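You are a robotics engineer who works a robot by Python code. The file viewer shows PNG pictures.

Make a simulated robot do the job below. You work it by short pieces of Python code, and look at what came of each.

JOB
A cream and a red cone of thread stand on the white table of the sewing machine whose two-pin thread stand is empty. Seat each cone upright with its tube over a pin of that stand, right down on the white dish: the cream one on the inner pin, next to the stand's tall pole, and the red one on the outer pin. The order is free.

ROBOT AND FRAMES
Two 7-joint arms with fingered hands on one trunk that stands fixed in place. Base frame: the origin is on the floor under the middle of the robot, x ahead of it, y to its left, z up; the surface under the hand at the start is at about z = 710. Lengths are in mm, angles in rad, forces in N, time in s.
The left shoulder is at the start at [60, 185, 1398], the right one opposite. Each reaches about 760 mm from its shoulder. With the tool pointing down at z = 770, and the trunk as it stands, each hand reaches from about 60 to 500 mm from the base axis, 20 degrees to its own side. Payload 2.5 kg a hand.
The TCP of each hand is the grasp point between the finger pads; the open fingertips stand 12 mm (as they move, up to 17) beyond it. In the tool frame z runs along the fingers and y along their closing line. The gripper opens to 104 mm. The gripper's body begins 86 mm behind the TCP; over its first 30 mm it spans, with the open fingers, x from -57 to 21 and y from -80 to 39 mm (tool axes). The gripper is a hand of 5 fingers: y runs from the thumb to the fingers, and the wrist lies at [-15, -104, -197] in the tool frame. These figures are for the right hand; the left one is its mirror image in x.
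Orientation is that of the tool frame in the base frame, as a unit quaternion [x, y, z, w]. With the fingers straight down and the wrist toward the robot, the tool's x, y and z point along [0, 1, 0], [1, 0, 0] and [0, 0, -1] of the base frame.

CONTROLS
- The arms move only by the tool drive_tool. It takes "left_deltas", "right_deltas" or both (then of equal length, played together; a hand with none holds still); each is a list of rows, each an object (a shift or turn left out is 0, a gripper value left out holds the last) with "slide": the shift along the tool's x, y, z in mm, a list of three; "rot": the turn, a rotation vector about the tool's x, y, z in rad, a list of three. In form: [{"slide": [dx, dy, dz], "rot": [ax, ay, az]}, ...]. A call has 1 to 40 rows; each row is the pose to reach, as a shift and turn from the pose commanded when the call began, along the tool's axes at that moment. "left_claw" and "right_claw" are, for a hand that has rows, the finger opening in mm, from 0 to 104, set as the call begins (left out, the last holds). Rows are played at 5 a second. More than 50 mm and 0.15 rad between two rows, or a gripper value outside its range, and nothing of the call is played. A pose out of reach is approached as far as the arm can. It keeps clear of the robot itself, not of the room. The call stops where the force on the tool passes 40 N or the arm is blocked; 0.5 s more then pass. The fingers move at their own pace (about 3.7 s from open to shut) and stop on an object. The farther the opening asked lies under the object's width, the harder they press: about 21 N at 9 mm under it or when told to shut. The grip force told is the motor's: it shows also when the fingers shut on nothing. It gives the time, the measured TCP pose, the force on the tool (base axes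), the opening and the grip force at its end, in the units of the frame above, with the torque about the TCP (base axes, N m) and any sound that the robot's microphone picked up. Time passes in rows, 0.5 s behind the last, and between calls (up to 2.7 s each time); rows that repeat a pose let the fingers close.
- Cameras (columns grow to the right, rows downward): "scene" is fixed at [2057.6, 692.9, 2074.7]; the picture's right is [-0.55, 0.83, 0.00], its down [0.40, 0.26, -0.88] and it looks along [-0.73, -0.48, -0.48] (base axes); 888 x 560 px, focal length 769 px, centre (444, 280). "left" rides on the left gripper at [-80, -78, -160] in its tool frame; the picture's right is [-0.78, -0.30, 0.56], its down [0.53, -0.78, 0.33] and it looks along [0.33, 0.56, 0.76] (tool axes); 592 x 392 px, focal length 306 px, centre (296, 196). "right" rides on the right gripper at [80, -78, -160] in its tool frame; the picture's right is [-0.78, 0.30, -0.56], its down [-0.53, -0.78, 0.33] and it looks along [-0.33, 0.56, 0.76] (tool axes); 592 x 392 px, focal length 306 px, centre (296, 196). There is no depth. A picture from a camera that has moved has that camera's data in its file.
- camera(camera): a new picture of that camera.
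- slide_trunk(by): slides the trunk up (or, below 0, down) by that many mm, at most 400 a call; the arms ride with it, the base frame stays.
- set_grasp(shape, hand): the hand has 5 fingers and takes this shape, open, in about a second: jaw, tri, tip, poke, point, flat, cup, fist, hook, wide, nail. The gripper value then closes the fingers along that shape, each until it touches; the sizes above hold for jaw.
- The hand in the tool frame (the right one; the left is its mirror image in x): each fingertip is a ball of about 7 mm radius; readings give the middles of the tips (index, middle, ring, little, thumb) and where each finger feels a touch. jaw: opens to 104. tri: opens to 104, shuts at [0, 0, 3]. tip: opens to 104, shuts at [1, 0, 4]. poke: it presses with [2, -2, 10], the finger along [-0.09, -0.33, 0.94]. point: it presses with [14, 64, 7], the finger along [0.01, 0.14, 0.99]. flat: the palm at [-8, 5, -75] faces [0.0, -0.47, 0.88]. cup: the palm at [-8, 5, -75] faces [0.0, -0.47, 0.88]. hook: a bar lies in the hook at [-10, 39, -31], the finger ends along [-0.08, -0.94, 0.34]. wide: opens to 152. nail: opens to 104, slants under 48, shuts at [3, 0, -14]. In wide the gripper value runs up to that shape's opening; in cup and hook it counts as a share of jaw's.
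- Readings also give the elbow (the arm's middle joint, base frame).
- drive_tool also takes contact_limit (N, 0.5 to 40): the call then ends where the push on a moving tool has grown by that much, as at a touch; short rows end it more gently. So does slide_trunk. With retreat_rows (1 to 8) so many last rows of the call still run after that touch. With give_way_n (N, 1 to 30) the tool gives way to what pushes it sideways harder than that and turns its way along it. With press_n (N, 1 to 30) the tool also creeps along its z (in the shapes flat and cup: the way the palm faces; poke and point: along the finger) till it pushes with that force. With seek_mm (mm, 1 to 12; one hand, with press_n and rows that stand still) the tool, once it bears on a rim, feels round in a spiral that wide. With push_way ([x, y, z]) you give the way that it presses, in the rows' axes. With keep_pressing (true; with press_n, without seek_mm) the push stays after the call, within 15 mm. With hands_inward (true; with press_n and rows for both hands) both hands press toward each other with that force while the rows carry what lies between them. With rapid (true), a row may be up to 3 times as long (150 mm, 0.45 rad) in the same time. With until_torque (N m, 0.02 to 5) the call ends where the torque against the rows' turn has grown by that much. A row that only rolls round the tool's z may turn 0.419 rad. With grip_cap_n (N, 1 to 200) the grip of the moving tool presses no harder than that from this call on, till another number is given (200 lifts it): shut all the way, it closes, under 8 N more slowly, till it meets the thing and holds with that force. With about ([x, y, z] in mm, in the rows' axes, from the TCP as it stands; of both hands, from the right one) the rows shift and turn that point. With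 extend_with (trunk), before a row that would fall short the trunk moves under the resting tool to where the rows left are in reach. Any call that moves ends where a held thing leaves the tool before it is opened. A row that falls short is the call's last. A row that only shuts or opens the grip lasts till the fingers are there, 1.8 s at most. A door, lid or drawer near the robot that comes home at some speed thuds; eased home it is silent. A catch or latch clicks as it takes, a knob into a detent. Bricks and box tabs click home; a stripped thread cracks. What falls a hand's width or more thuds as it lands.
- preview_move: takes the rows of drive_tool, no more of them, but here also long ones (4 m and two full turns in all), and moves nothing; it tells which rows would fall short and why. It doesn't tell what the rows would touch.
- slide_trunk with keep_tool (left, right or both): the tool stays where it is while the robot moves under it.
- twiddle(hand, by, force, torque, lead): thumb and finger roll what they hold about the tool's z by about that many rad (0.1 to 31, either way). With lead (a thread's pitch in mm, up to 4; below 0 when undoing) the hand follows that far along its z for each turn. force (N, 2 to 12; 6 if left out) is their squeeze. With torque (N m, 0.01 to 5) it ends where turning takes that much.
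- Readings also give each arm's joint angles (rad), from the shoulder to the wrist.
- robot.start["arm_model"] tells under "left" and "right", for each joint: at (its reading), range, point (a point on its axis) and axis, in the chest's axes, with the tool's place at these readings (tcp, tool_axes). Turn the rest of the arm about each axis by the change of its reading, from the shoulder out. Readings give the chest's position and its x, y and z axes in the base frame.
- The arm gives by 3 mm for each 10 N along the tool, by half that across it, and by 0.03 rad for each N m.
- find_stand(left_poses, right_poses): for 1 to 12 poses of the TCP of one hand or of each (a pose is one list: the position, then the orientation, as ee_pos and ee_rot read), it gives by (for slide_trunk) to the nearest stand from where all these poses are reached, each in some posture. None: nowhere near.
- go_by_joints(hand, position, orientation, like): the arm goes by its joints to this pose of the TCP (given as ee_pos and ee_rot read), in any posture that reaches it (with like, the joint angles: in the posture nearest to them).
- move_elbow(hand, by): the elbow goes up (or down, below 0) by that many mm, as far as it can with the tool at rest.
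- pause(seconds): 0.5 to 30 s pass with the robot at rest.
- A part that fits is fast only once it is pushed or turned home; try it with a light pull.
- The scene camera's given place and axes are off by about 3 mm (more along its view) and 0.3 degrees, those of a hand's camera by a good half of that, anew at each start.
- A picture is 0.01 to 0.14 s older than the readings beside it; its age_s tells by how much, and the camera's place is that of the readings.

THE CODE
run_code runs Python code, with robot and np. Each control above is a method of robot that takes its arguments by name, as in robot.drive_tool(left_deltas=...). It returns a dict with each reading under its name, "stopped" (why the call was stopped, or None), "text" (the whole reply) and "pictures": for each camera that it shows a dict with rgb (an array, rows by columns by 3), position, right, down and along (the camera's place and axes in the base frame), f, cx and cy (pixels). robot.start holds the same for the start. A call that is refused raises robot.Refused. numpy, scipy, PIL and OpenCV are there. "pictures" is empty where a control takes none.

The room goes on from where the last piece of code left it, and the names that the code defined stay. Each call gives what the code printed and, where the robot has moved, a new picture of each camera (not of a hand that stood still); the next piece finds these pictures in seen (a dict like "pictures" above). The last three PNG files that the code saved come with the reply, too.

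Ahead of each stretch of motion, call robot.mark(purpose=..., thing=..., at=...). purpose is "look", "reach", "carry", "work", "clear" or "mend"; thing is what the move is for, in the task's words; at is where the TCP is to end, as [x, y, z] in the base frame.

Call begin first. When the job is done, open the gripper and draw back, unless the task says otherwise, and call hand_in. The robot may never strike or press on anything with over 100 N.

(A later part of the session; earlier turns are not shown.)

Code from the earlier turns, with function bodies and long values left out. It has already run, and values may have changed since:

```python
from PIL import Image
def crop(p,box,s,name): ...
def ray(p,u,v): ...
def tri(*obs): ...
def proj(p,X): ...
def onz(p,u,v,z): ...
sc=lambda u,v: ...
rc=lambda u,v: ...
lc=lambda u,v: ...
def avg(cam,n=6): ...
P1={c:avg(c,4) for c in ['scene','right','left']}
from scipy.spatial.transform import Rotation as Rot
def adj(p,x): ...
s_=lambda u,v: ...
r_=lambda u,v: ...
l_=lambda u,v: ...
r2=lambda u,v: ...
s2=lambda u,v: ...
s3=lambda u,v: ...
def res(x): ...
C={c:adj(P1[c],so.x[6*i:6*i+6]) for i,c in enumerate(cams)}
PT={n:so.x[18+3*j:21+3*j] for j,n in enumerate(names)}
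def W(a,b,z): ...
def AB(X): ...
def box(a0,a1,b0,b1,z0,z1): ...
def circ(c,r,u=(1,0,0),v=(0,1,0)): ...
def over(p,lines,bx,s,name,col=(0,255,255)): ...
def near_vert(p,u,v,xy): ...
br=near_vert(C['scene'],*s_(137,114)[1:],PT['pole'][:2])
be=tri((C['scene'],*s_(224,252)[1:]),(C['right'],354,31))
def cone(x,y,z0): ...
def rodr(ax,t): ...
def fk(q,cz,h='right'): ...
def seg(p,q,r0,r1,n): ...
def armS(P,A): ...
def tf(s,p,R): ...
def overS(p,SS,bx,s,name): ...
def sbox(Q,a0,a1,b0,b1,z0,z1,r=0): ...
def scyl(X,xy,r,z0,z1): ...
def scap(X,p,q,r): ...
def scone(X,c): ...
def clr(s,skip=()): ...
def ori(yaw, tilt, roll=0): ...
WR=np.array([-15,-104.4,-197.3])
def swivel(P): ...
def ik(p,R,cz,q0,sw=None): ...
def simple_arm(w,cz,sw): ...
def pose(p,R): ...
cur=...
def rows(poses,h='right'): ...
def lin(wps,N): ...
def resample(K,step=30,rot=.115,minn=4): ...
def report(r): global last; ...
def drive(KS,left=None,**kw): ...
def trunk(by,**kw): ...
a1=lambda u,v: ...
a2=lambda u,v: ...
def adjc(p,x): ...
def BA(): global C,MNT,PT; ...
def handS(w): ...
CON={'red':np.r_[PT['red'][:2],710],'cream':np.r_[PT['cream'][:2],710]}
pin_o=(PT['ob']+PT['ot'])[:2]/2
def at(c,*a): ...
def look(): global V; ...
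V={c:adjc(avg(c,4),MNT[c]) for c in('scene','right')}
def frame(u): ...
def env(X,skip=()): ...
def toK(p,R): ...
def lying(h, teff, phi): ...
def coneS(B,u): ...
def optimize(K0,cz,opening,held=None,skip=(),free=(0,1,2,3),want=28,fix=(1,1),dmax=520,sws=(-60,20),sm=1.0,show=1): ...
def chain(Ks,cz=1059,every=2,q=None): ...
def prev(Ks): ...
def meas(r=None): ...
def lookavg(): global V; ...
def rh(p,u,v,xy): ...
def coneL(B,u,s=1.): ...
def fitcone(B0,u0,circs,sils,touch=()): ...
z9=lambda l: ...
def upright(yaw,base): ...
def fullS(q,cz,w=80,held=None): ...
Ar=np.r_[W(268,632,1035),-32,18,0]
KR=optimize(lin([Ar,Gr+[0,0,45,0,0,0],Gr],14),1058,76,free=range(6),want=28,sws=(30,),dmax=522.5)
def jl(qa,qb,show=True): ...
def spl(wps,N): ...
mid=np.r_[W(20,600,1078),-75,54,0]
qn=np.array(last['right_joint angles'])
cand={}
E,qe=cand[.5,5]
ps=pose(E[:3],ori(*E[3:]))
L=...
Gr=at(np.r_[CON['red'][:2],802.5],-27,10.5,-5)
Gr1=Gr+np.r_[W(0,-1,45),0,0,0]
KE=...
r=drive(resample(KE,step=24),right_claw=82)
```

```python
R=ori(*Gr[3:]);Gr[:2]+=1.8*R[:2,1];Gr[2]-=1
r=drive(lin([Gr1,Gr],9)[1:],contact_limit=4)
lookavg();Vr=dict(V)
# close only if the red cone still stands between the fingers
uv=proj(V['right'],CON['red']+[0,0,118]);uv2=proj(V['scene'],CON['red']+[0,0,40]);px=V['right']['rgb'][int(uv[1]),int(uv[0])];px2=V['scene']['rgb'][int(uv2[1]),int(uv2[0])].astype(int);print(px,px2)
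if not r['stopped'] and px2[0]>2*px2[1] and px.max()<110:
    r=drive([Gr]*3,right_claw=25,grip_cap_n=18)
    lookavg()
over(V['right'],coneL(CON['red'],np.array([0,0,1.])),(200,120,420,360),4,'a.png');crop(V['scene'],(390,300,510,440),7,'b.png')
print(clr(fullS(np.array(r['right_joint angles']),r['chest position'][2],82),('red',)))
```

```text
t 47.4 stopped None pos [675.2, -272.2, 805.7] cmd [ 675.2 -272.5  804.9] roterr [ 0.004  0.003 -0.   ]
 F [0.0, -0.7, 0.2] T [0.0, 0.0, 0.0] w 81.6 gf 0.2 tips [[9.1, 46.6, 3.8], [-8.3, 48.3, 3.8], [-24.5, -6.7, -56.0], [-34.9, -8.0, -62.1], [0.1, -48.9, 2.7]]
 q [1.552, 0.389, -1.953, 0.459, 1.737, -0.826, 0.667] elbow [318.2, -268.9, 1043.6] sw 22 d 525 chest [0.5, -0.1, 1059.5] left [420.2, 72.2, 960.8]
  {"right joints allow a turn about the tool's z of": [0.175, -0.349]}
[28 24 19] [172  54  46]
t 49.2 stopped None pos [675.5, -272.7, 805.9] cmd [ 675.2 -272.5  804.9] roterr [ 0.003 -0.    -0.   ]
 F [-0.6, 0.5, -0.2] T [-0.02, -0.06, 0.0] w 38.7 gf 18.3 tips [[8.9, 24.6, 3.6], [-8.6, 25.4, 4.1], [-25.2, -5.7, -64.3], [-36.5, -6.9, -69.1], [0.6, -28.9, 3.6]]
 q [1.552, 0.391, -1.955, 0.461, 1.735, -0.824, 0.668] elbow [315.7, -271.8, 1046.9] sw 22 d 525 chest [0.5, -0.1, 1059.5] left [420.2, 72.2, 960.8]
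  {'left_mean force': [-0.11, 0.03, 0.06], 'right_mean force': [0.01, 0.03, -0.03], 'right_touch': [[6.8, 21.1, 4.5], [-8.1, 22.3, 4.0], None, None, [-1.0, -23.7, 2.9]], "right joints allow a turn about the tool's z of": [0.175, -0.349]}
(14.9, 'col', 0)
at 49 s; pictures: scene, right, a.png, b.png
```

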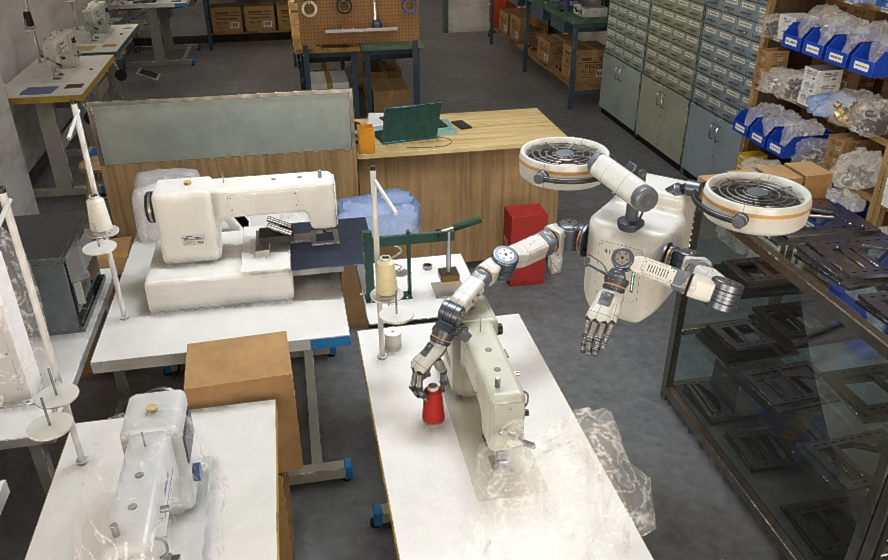

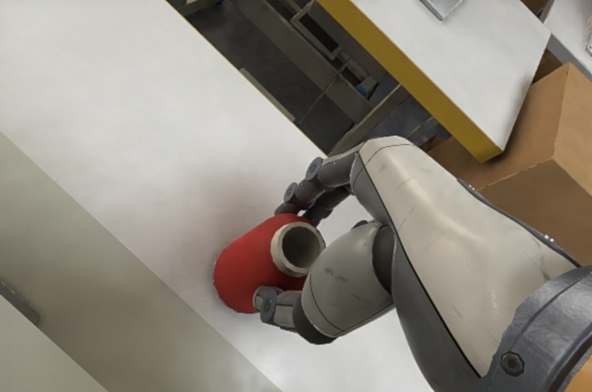

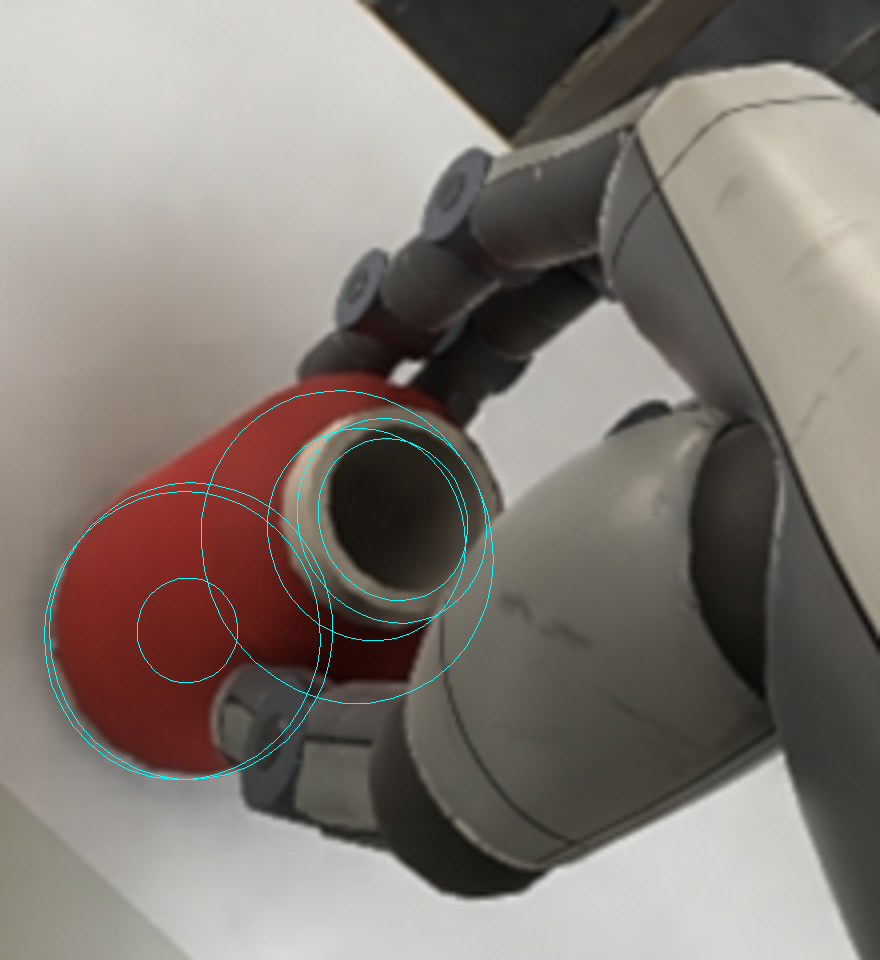

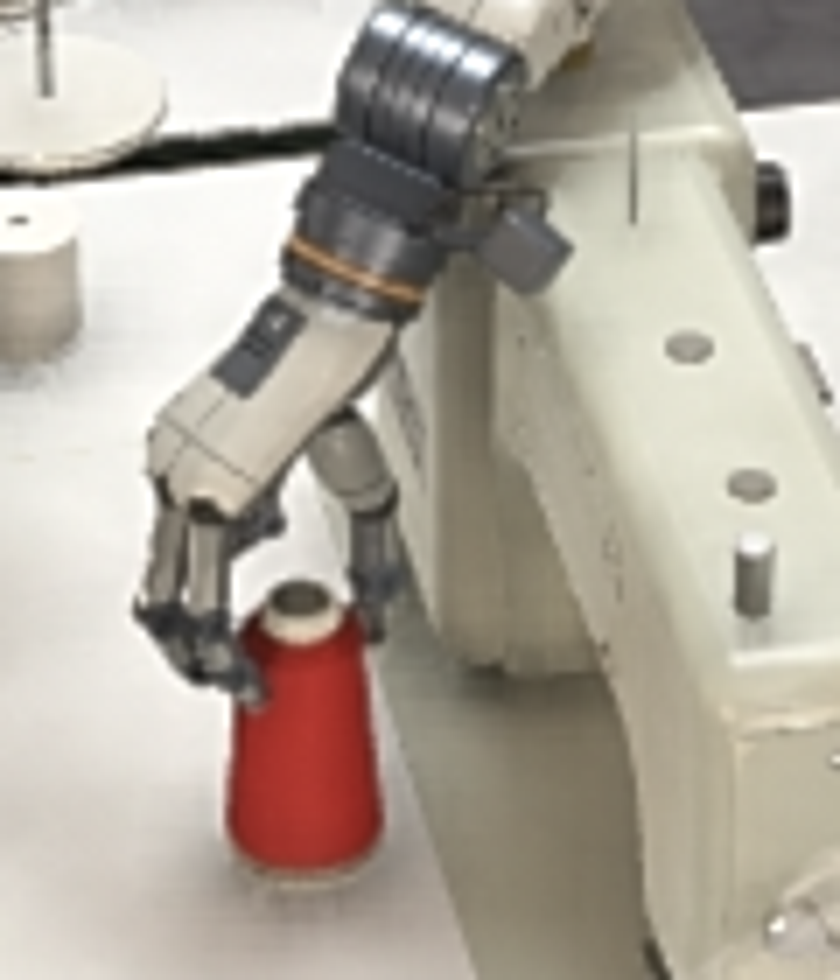

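```python
p,R=meas();Bt=R.T@(CON['red']+[.5,-.5,0]-p);Tt=R.T@(onz(V['right'],200+406/4,120+506/4,827)-p);ut=(Tt-Bt)/np.linalg.norm(Tt-Bt);print(Bt,ut)
HELD=coneS(Bt,ut);red0=CON.pop('red');Vr2=dict(V)
q=np.array(last['right_joint angles'])
cl=[clr(fullS(q,1059.5+dz,42,HELD),('table',)) for dz in range(0,271,30)];print(cl)
HS=np.vstack(list(handS(48))+[np.r_[WR,40][None]])
for y in range(-30,-80,-8):
    k=upright(y,np.r_[pin_o,1072]);R_=ori(*k[3:]);w=k[:3]+R_@WR
    print(y,clr(tf(HS,k[:3],R_)),clr(tf(np.vstack(handS(76)),k[:3]-[0,0,92],R_),('po',)),[round(np.linalg.norm(w-[60,-185,1329.5+dz])) for dz in(0,92)])
if min(c[0] for c in cl)>10:
    robot.mark(purpose='carry',thing='red cone of thread',at=[float(x) for x in upright(-45,np.r_[pin_o,980])[:3]])
    r=trunk(270)
    lookavg();p,R=meas();L=coneL(p+R@Bt,R@ut)
    over(V['right'],L,(200,195,340,325),7,'a.png');crop(V['right'],(200,195,340,325),7,'b.png');over(V['scene'],L,(395,275,465,355),12,'c.png')
```

```text
[-17.44099079   6.78762239  95.09337528] [ 0.17805818 -0.07482316 -0.98117113]
[(14.9, 'col', 0), (30.5, 'col', 1), (44.6, 'do', 12), (40.3, 'do', 47), (41.1, 'do', 14), (47.0, 'do', 49), (55.2, 'do', 50), (62.0, 'marm', 53), (62.8, 'marm', 53), (71.6, 'marm', 53)]
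-30 (6.9, 'bar', 2) (39.6, 'cream', 51) [522, 524]
-38 (11.7, 'bar', 4) (37.0, 'cream', 51) [517, 519]
-46 (13.1, 'bar', 4) (34.9, 'cream', 50) [514, 516]
-54 (14.3, 'bar', 4) (32.2, 'cream', 49) [514, 515]
-62 (15.1, 'bar', 4) (28.6, 'cream', 49) [515, 517]
-70 (15.7, 'bar', 4) (26.8, 'cream', 49) [519, 521]
-78 (15.9, 'bar', 4) (27.1, 'cream', 49) [526, 527]
t 53.5 stopped None pos [674.8, -272.6, 1074.5] cmd [ 675.2 -272.5 1074.9] roterr [ 0.004  0.003 -0.   ]
 F [0.1, -0.3, -1.6] T [0.0, -0.03, 0.02] w 38.3 gf 17.9 tips [[8.6, 23.9, 4.7], [-8.6, 25.4, 4.1], [-25.0, -5.5, -64.8], [-37.4, -6.0, -70.1], [0.6, -28.9, 3.6]]
 q [1.567, 0.386, -2.011, 0.463, 1.789, -0.815, 0.665] elbow [314.9, -270.2, 1317.0] sw 25 d 525 chest [0.6, -0.6, 1326.3] left [420.9, 72.9, 1231.1]
  {'right_touch': [[7.2, 21.4, 3.9], [-8.8, 21.5, 4.6], None, None, [-1.1, -23.3, 2.7]]}
at 54 s; pictures: scene, right, left, a.png, b.png, c.png
```

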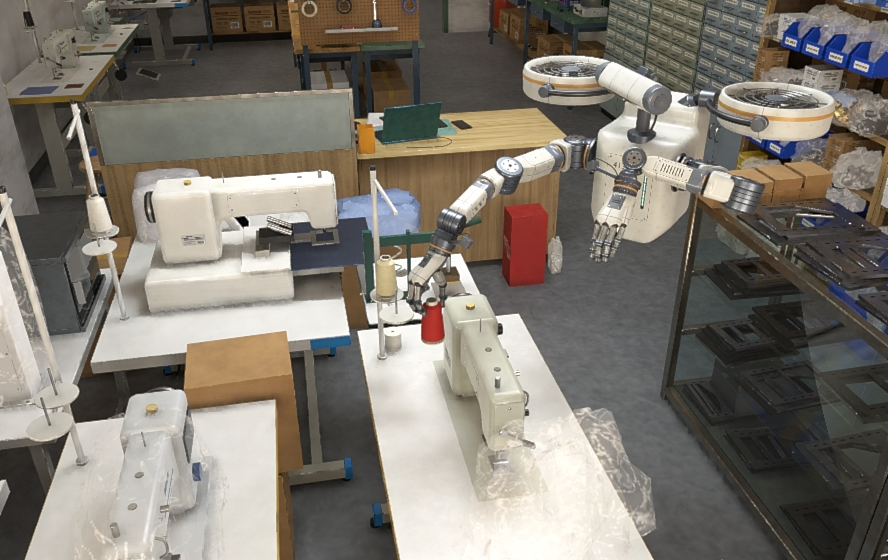

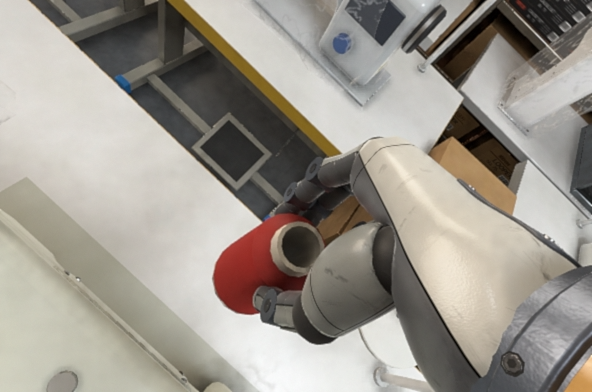

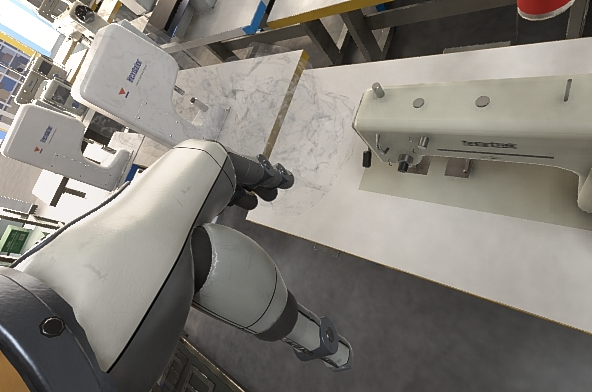

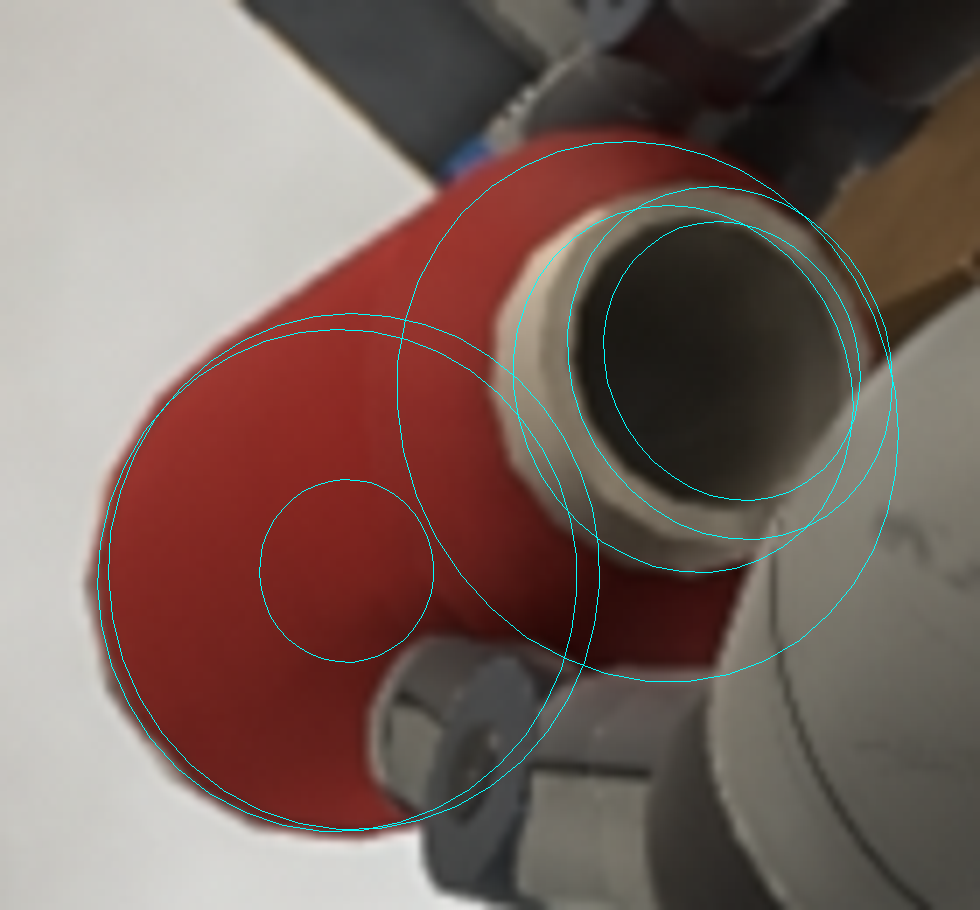

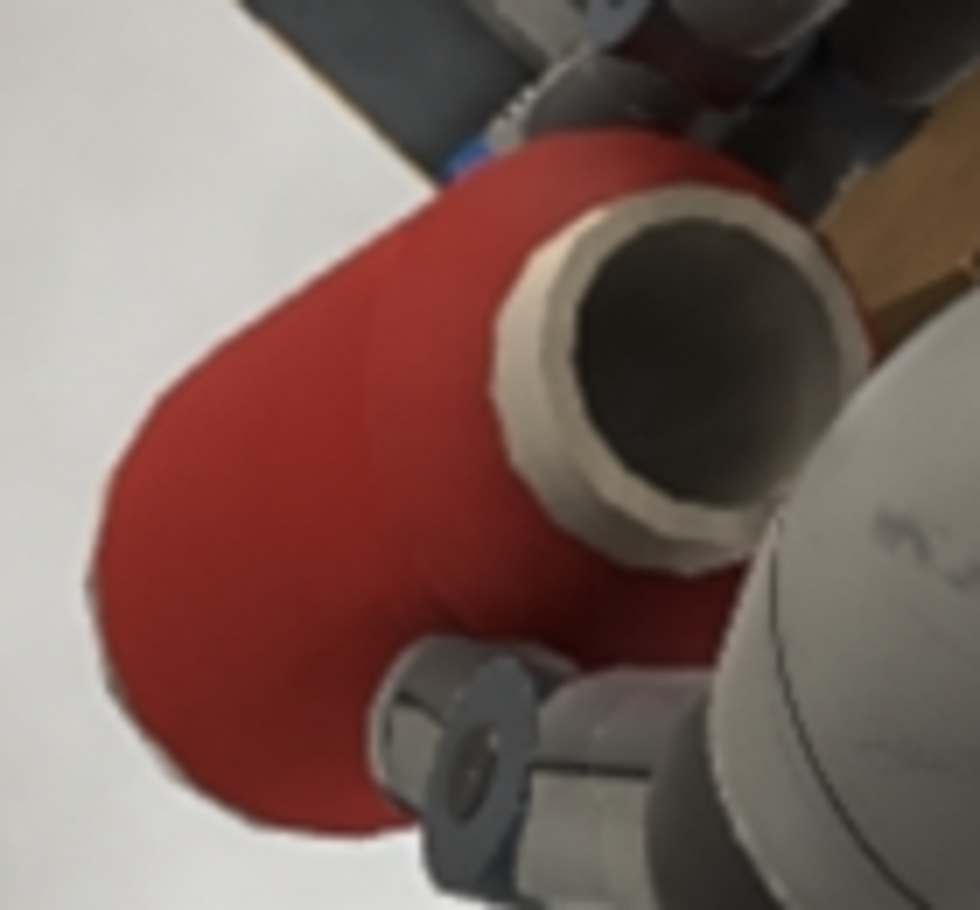

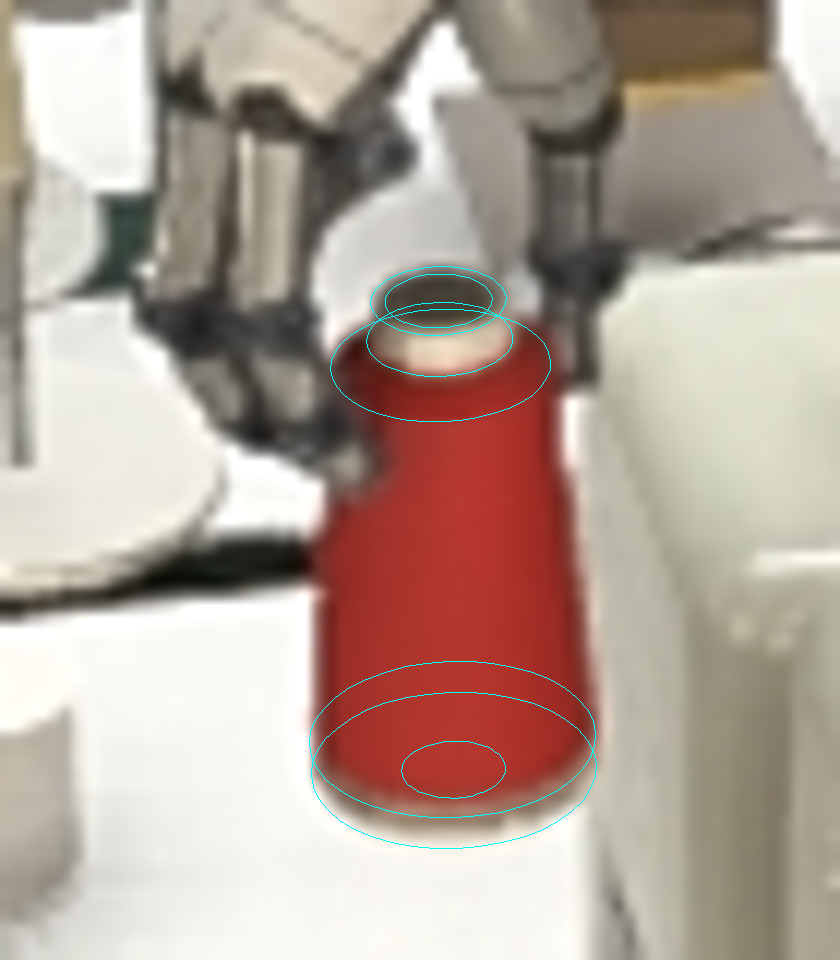

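```python
b1=onz(C['r1'],1075/2,360/2,1303);b2=onz(C['r1'],590/2,0,1303);print(AB(b1),AB(b2),AB(br),AB(be[0]))
dv=(b2-b1)/np.linalg.norm(b2-b1);br=b1;be=(b1+dv*((be[0]-b1)@dv+4),)
z7=lambda l:[(200+u/7,195+v/7) for u,v in l]
p,R=meas()
B,u,s=fitcone(p+R@Bt,R@ut,[(V['right'],'inner',z7([(574,350),(585,285),(630,230),(690,215),(755,235),(820,305),(840,375),(600,440),(660,495),(720,506)])),(V['right'],'outer',z7([(620,202),(690,183),(770,203),(840,280),(872,350),(538,350),(580,460),(660,535)]))],
 [(V['right'],z7([(440,197),(300,287),(215,347),(155,400),(108,480),(86,580),(105,680),(170,775),(250,828),(350,840)]),.7),(V['scene'],[(395+a/12,275+b/12) for a,b in[(312,730),(316,600),(600,730),(580,560),(562,420)]],.5)],[p+R@np.array(t) for t in last['right_touch'] if t])
print(B-(p+R@Bt),u,R@ut);Bt=R.T@(B-p);ut=R.T@u;HELD=coneS(Bt,ut)
def lean(k,deg):
    R=ori(*k[3:]);B=k[:3]+R@Bt;R2=Rot.from_rotvec(np.radians(deg)*np.cross([0,0,1.],W(0,-1,0))).as_matrix()@R;return toK(B-R2@Bt,R2)
Hr=lean(upright(-56,np.r_[pin_o,1070]),3.5);K0=toK(*cur['right'])
BONUS={'po':14}
K3=optimize(lin([K0,lean(upright(-36,W(240,675,1050)),1),lean(upright(-48,W(175,705,1075)),3),Hr],12),1328,46,held=HELD,want=30,sws=(20,));BONUS={}
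chain(K3,1328,every=4);prev(list(K3[1:])+[upright(-56,np.r_[pin_o,976])])
HS=np.vstack(list(handS(48))+[np.r_[WR,40][None],HELD]);cm=min(clr(tf(HS,k[:3],ori(*k[3:])))[0] for k in resample(K3,step=5));print(cm)
if cm>9:
    r=drive(resample(K3,step=20))
    lookavg();p,R=meas();print(p+R@Bt,R@ut,pin_o);L=coneL(p+R@Bt,R@ut)+[[PT['ob'],PT['ot']],circ(PT['ob'],48)]
    over(V['right'],L,(150,175,350,375),5,'a.png');over(V['scene'],L,(350,170,470,335),7,'b.png')
```

```text
[ -77.49890322  764.52385182 1303.        ] [ 168.3621246   736.31029125 1303.        ] [ -48.2248414   766.86129049 1304.58270629] [ 191.13096295  740.27008922 1301.4       ]
cost 6.7 39 [ 0.192  1.688 -1.151  0.015  0.001  1.026  0.101 -0.157]
[ 0.24226576  0.16770884 -3.79404665] [0.01126059 0.00260105 0.99993321] [ 0.01205794 -0.01252839  0.99984881]
[ 285.  670. 1075.] [-27.  11.  -5.] (69.0, 'marm', 54) 525
[ 272.  674. 1088.] [-30.  11.  -5.] (66.8, 'do', 57) 518
[ 259.  678. 1102.] [-32.  11.  -4.] (58.5, 'do', 57) 512
[ 247.  682. 1114.] [-35.  11.  -4.] (54.2, 'do', 57) 506
[ 234.  687. 1127.] [-38.  11.  -4.] (54.3, 'do', 57) 502
[ 221.  692. 1138.] [-40.  11.  -4.] (55.8, 'bar', 2) 498
[ 208.  697. 1148.] [-43.  11.  -3.] (52.8, 'bar', 4) 494
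[ 195.  703. 1157.] [-46.  11.  -2.] (45.1, 'bar', 4) 492
[ 181.  710. 1164.] [-48.  11.  -2.] (34.9, 'po', 58) 491
[ 168.  718. 1168.] [-51.  11.  -2.] (25.7, 'po', 58) 491
[ 154.  727. 1171.] [-53.  12.  -1.] (23.8, 'po', 58) 493
[ 140.  738. 1171.] [-56.  12.  -1.] (19.0, 'bar', 4) 496
[ 1.74  0.56 -2.12  0.77  1.66 -0.85  0.97] 0.0 28 (84.0, 'bar')
[ 1.9   0.68 -2.2   0.93  1.57 -0.93  1.18] 0.0 28 (94.8, 'bar')
[ 1.93  0.74 -2.24  0.88  1.54 -0.97  1.25] 0.0 28 (85.4, 'bar')
every row is in reach
right fingertips at the last pose, as now bent (base frame): [[646.0, -443.0, 1072.0], [632.0, -453.0, 1069.0], [594.0, -448.0, 1136.0], [583.0, -454.0, 1139.0], [609.0, -403.0, 1076.0]]
9.4
t 56.3 stopped None pos [622.1, -423.7, 1171.2] cmd [ 620.6 -422.4 1170.6] roterr [ 0.     0.003 -0.   ]
 F [0.0, 0.5, -1.6] T [0.03, -0.01, 0.01] w 38.3 gf 18.1 tips [[8.6, 23.9, 4.7], [-8.6, 25.4, 4.1], [-25.0, -5.5, -64.8], [-37.4, -6.0, -70.1], [0.6, -28.9, 3.6]]
 q [1.902, 0.756, -2.154, 0.869, 1.489, -1.012, 1.234] elbow [256.7, -356.7, 1385.2] sw 24 d 498 chest [0.6, -0.6, 1326.3] left [420.9, 72.2, 1231.4]
  {'right_touch': [[7.1, 20.7, 3.4], [-7.7, 21.9, 5.0], None, None, [-1.3, -24.1, 3.2]], "right joints allow a turn about the tool's z of": [0.349, -1.222]}
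[ 626.74350047 -426.41685175 1070.63453059] [-0.04044684  0.04307169  0.99825292] [ 625.50619164 -425.14074127]
at 56 s; pictures: scene, right, a.png, b.png
```

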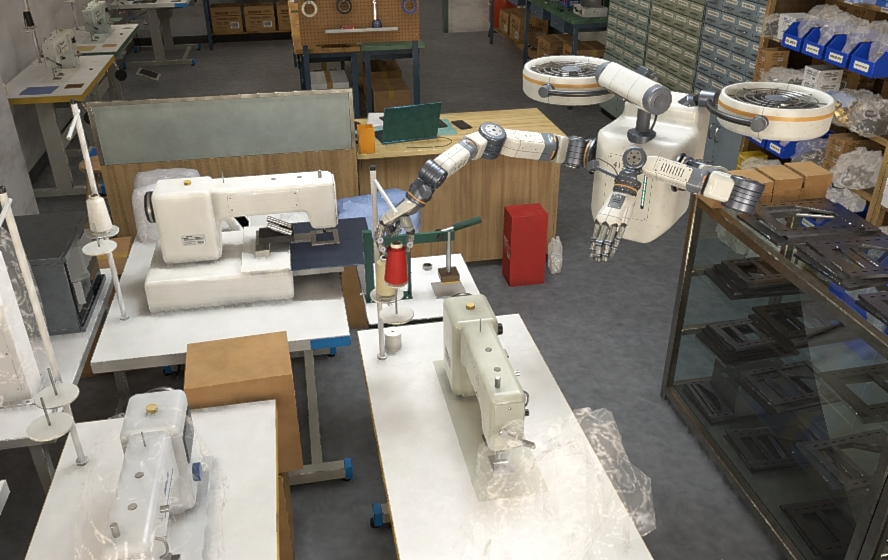

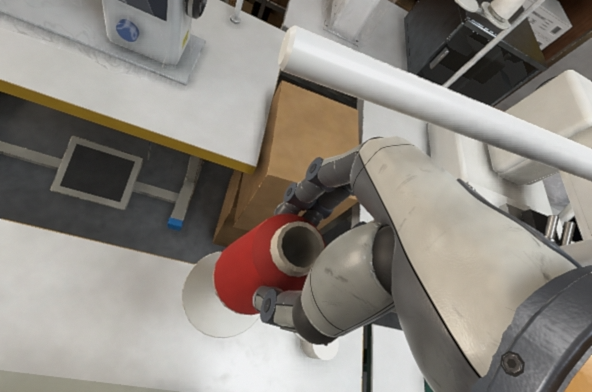

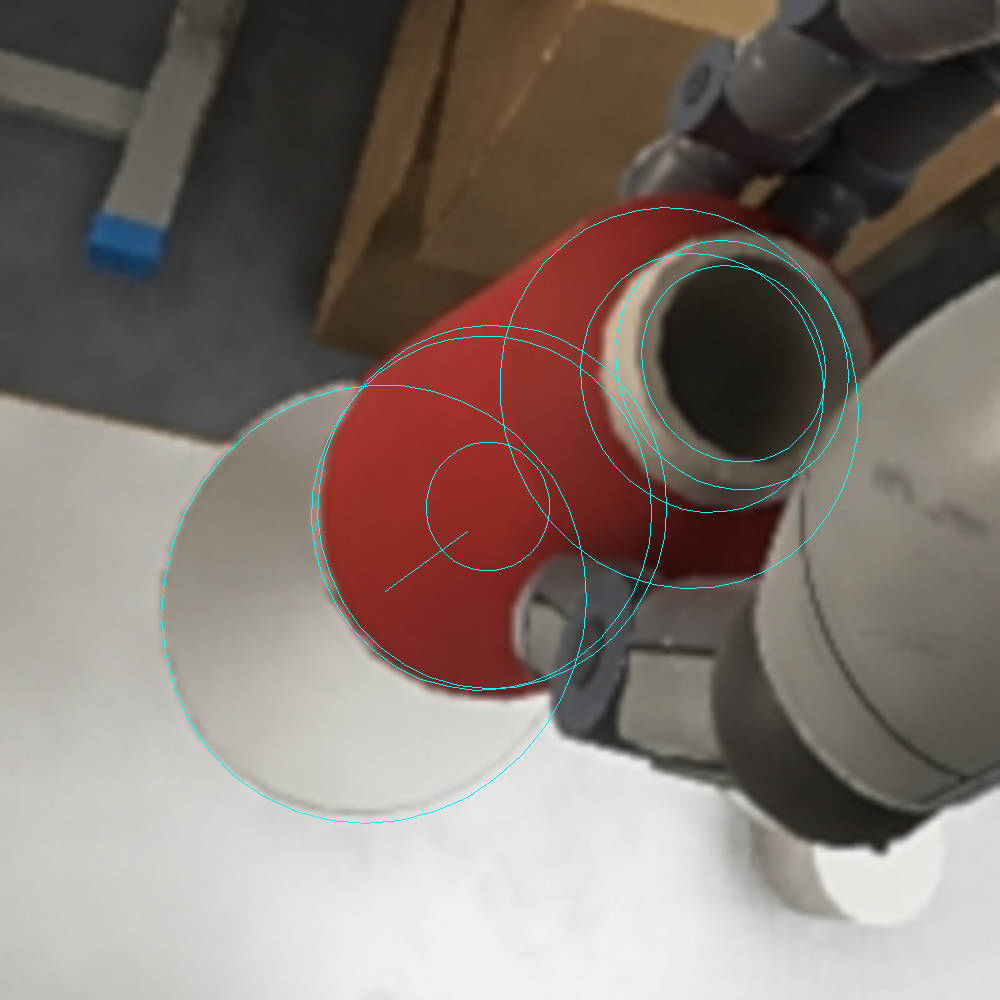

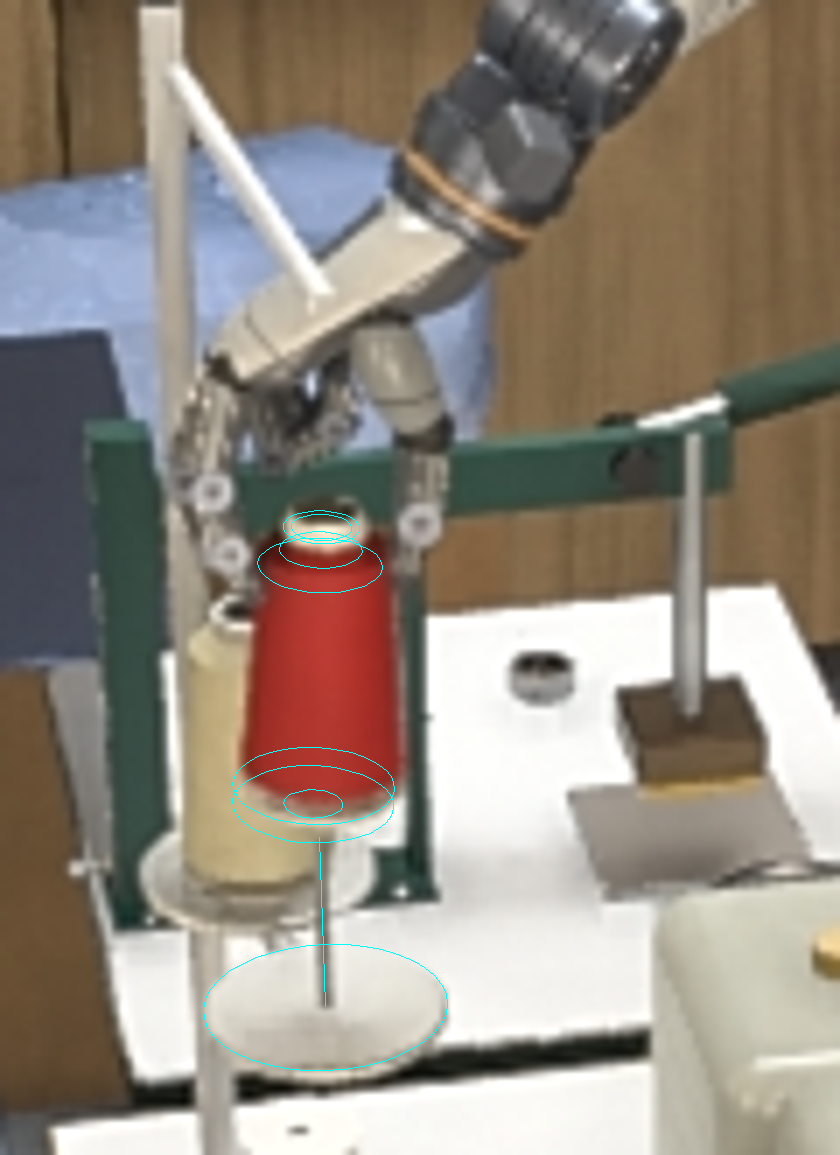

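```python
D1=lean(upright(-56,np.r_[pin_o,1045]),1.5);D1b=upright(-56,np.r_[pin_o,1020]);D2=upright(-56,np.r_[pin_o,969])
KD=lin([Hr,D1,D1b,D2],19)[1:]
r=drive(KD,contact_limit=4)
lookavg();p,R=meas();print(p+R@Bt,R@ut,pin_o);L=coneL(np.r_[pin_o,980],np.array([0,0,1.]))+[circ(PT['ob'],48)]
over(V['right'],L,(150,175,350,375),5,'a.png');crop(V['scene'],(355,240,445,335),11,'b.png');over(V['scene'],L,(355,240,445,335),11,'c.png')
```

```text
t 61.1 stopped stopped in row 18 (right hand): the force on the tool changed by as much as was asked; the commanded pose now lies on the row's line, as far along as the tool got pos [625.7, -428.3, 1075.4] cmd [ 625.7 -428.3 1075.4] roterr [0. 0. 0.]
 F [-0.7, 0.0, 0.5] T [0.0, -0.04, 0.02] w 38.3 gf 18.0 tips [[8.6, 23.9, 4.7], [-8.6, 25.4, 4.1], [-25.0, -5.5, -64.8], [-37.4, -6.0, -70.1], [0.6, -28.9, 3.6]]
 q [1.621, 0.684, -2.063, 0.653, 1.539, -0.873, 1.157] elbow [281.6, -341.0, 1329.6] sw 26 d 515 chest [0.2, -0.3, 1326.3] left [420.5, 72.5, 1231.5]
  {'right_touch': [[7.0, 20.4, 3.9], [-8.5, 21.8, 4.7], None, None, [-0.8, -24.9, 3.3]], "right joints allow a turn about the tool's z of": [0.175, -0.698], 'stopped in row 18 (right hand)': "the force on the tool changed by as much as was asked; the commanded pose now lies on the row's line, as far along as the tool got"}
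[ 626.38890058 -426.95771942  974.70203221] [-0.0012449   0.00279195  0.99999533] [ 625.50619164 -425.14074127]
at 61 s; pictures: scene, right, a.png, b.png, c.png
```

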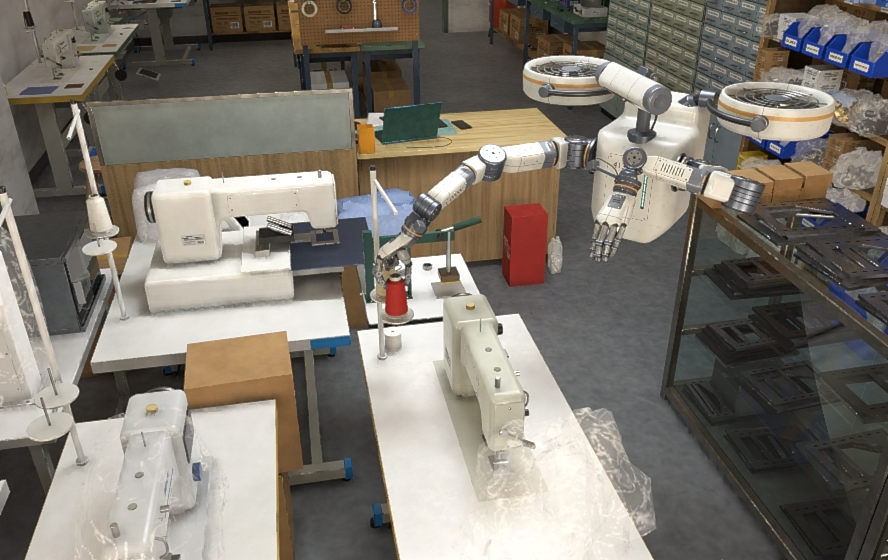

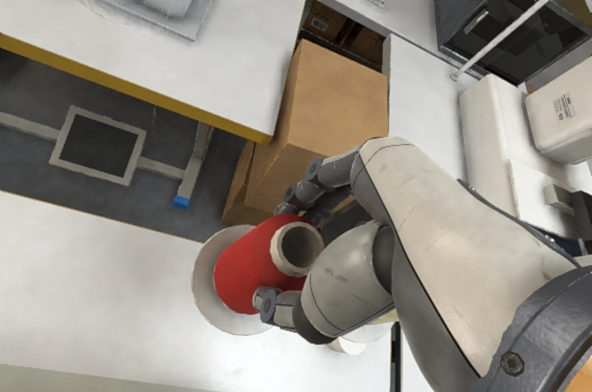

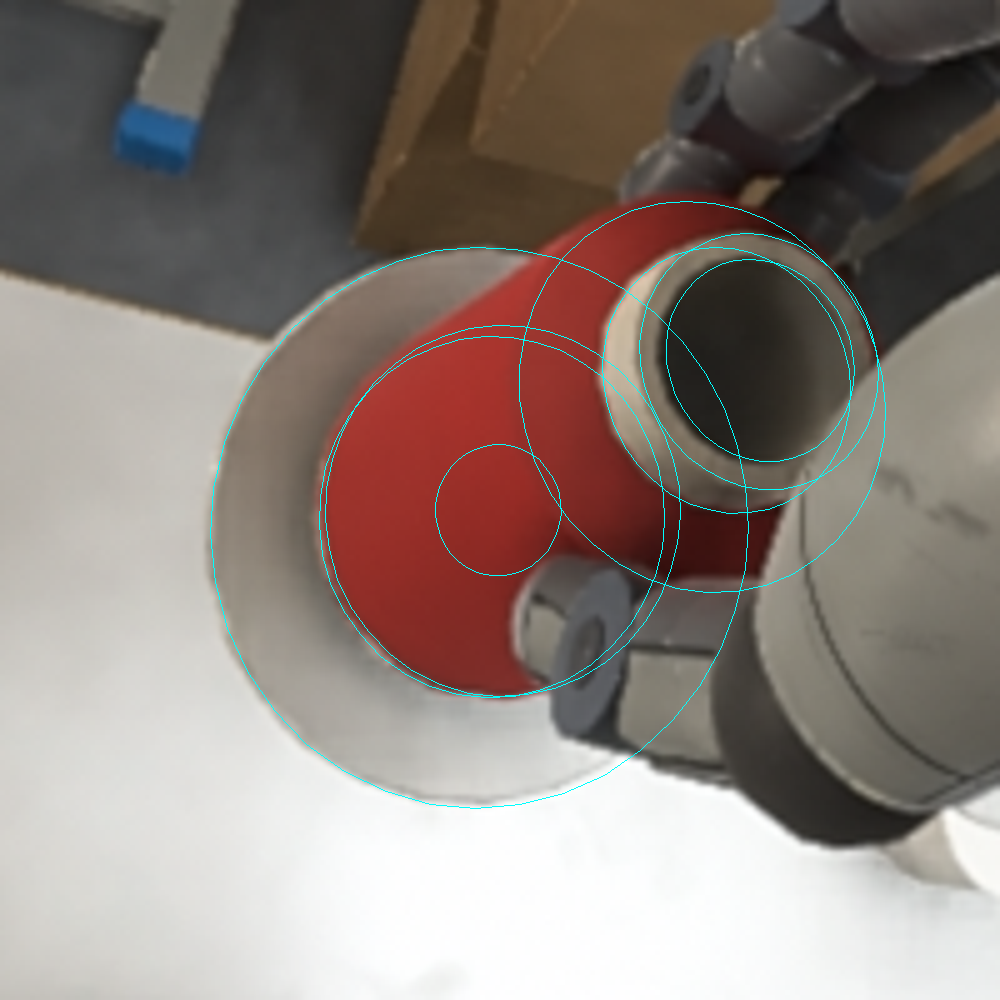

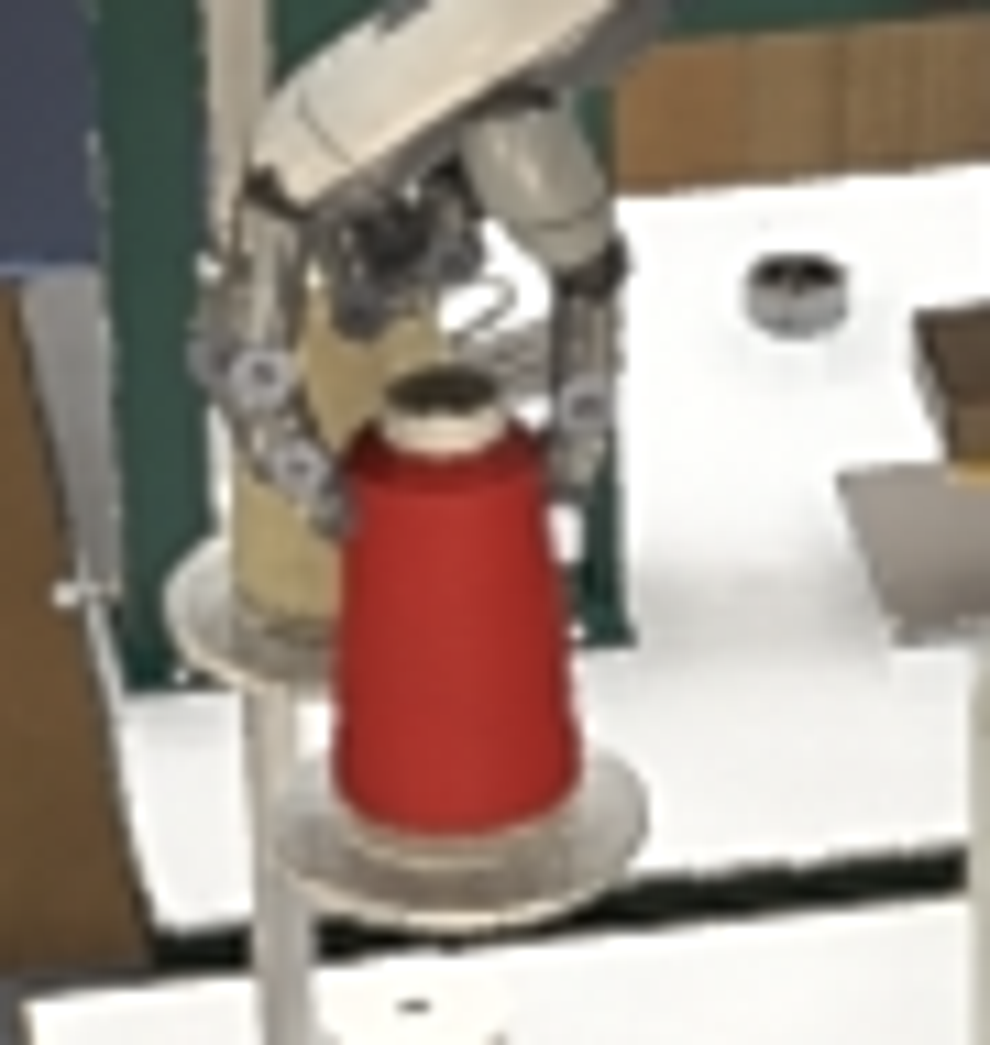

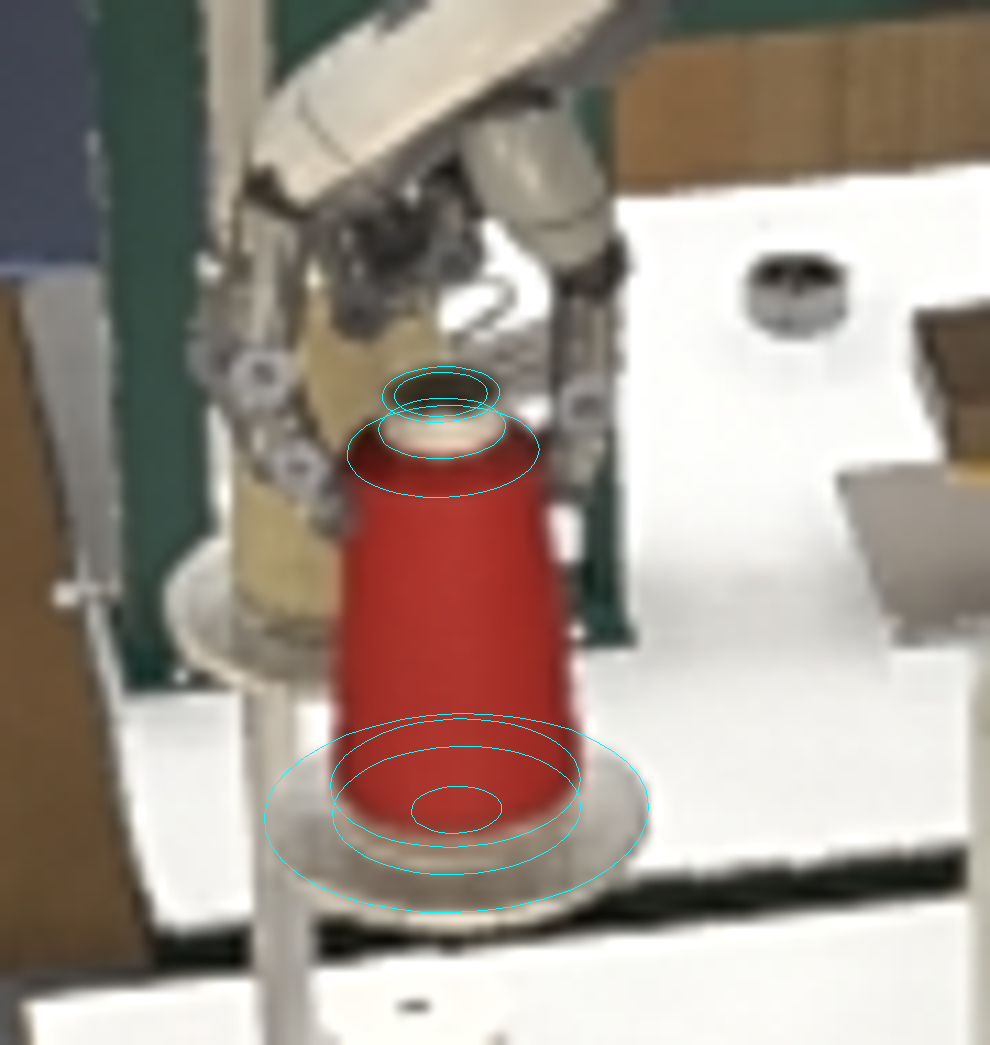

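```python
CON['red']=np.r_[pin_o,980];Kn=toK(*meas())
End=np.r_[W(130,590,1175),-60,25,0]
KF=spl([Kn,Kn+np.r_[W(0,-3,28),0,0,0],Kn+np.r_[W(0,-18,58),0,0,2],Kn+np.r_[W(-3,-75,84),-2,6,4],End],30)
HS=np.vstack(handS(84));cl=[clr(tf(HS,k[:3],ori(*k[3:])))[:2] for k in KF];print(cl[::2],min(clr(tf(HS,k[:3],ori(*k[3:])),('red',))[0] for k in KF))
if min(c[0] for c in cl)>2:
    robot.mark(purpose='clear',thing='red cone of thread',at=[float(x) for x in End[:3]])
    r=drive([Kn],right_claw=84)
    if r['right_grip_width']>76 and not r['stopped']:
        r=drive(resample(KF,step=20),right_claw=104)
lookavg();up=np.array([0,0,1.]);L=coneL(CON['red'],up)+coneL(CON['cream'],up)
over(V['right'],L,(0,0,592,392),2,'a.png');crop(V['scene'],(350,240,450,370),8,'b.png')
d=np.abs(V['scene']['rgb'].astype(int)-P1['scene']['rgb']).max(2);Image.fromarray(np.clip(d*3,0,255).astype(np.uint8)).save('c.png')
```

```text
[(6.6, 'red'), (12.8, 'red'), (18.2, 'red'), (18.6, 'red'), (22.3, 'red'), (24.5, 'red'), (27.0, 'red'), (31.1, 'red'), (36.7, 'red'), (43.0, 'red'), (51.1, 'red'), (61.6, 'red'), (73.9, 'red'), (87.2, 'red'), (101.7, 'red')] 24.4
t 62.6 stopped None pos [625.8, -428.4, 1075.1] cmd [ 625.7 -428.3 1075.4] roterr [0.002 0.001 0.   ]
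 F [-0.6, 0.5, -0.2] T [0.0, -0.02, 0.02] w 85.4 gf 0.1 tips [[8.9, 49.2, 4.3], [-8.3, 49.3, 4.3], [-25.2, -6.6, -56.3], [-37.4, -8.4, -62.7], [-0.2, -50.5, 2.1]]
 q [1.621, 0.684, -2.063, 0.653, 1.539, -0.873, 1.155] elbow [281.6, -341.0, 1329.6] sw 26 d 515 chest [0.4, -0.5, 1326.3] left [420.7, 72.3, 1231.5]
  {'left_mean force': [0.07, 0.15, -0.08], 'right_mean force': [-0.16, -0.07, 0.24], "right joints allow a turn about the tool's z of": [0.175, -0.698]}
t 65.5 stopped None pos [508.5, -324.6, 1177.2] cmd [ 509.1 -325.3 1175. ] roterr [-0.001  0.002  0.001]
 F [0.2, -0.1, 0.1] T [-0.02, -0.01, 0.0] w 95.6 gf 0.0 tips [[9.1, 57.8, 3.2], [-9.2, 59.4, 4.3], [-25.3, -6.8, -54.6], [-36.3, -8.0, -62.4], [-0.1, -58.9, 0.4]]
 q [2.079, 1.218, -2.086, 1.958, 0.969, -1.267, 2.04] elbow [161.0, -432.2, 1371.1] sw 9 d 329 chest [0.3, -0.6, 1326.3] left [420.6, 72.2, 1231.6]
  {"right joints allow a turn about the tool's z of": [2.094, -1.047]}
at 66 s; pictures: scene, right, a.png, b.png, c.png
```

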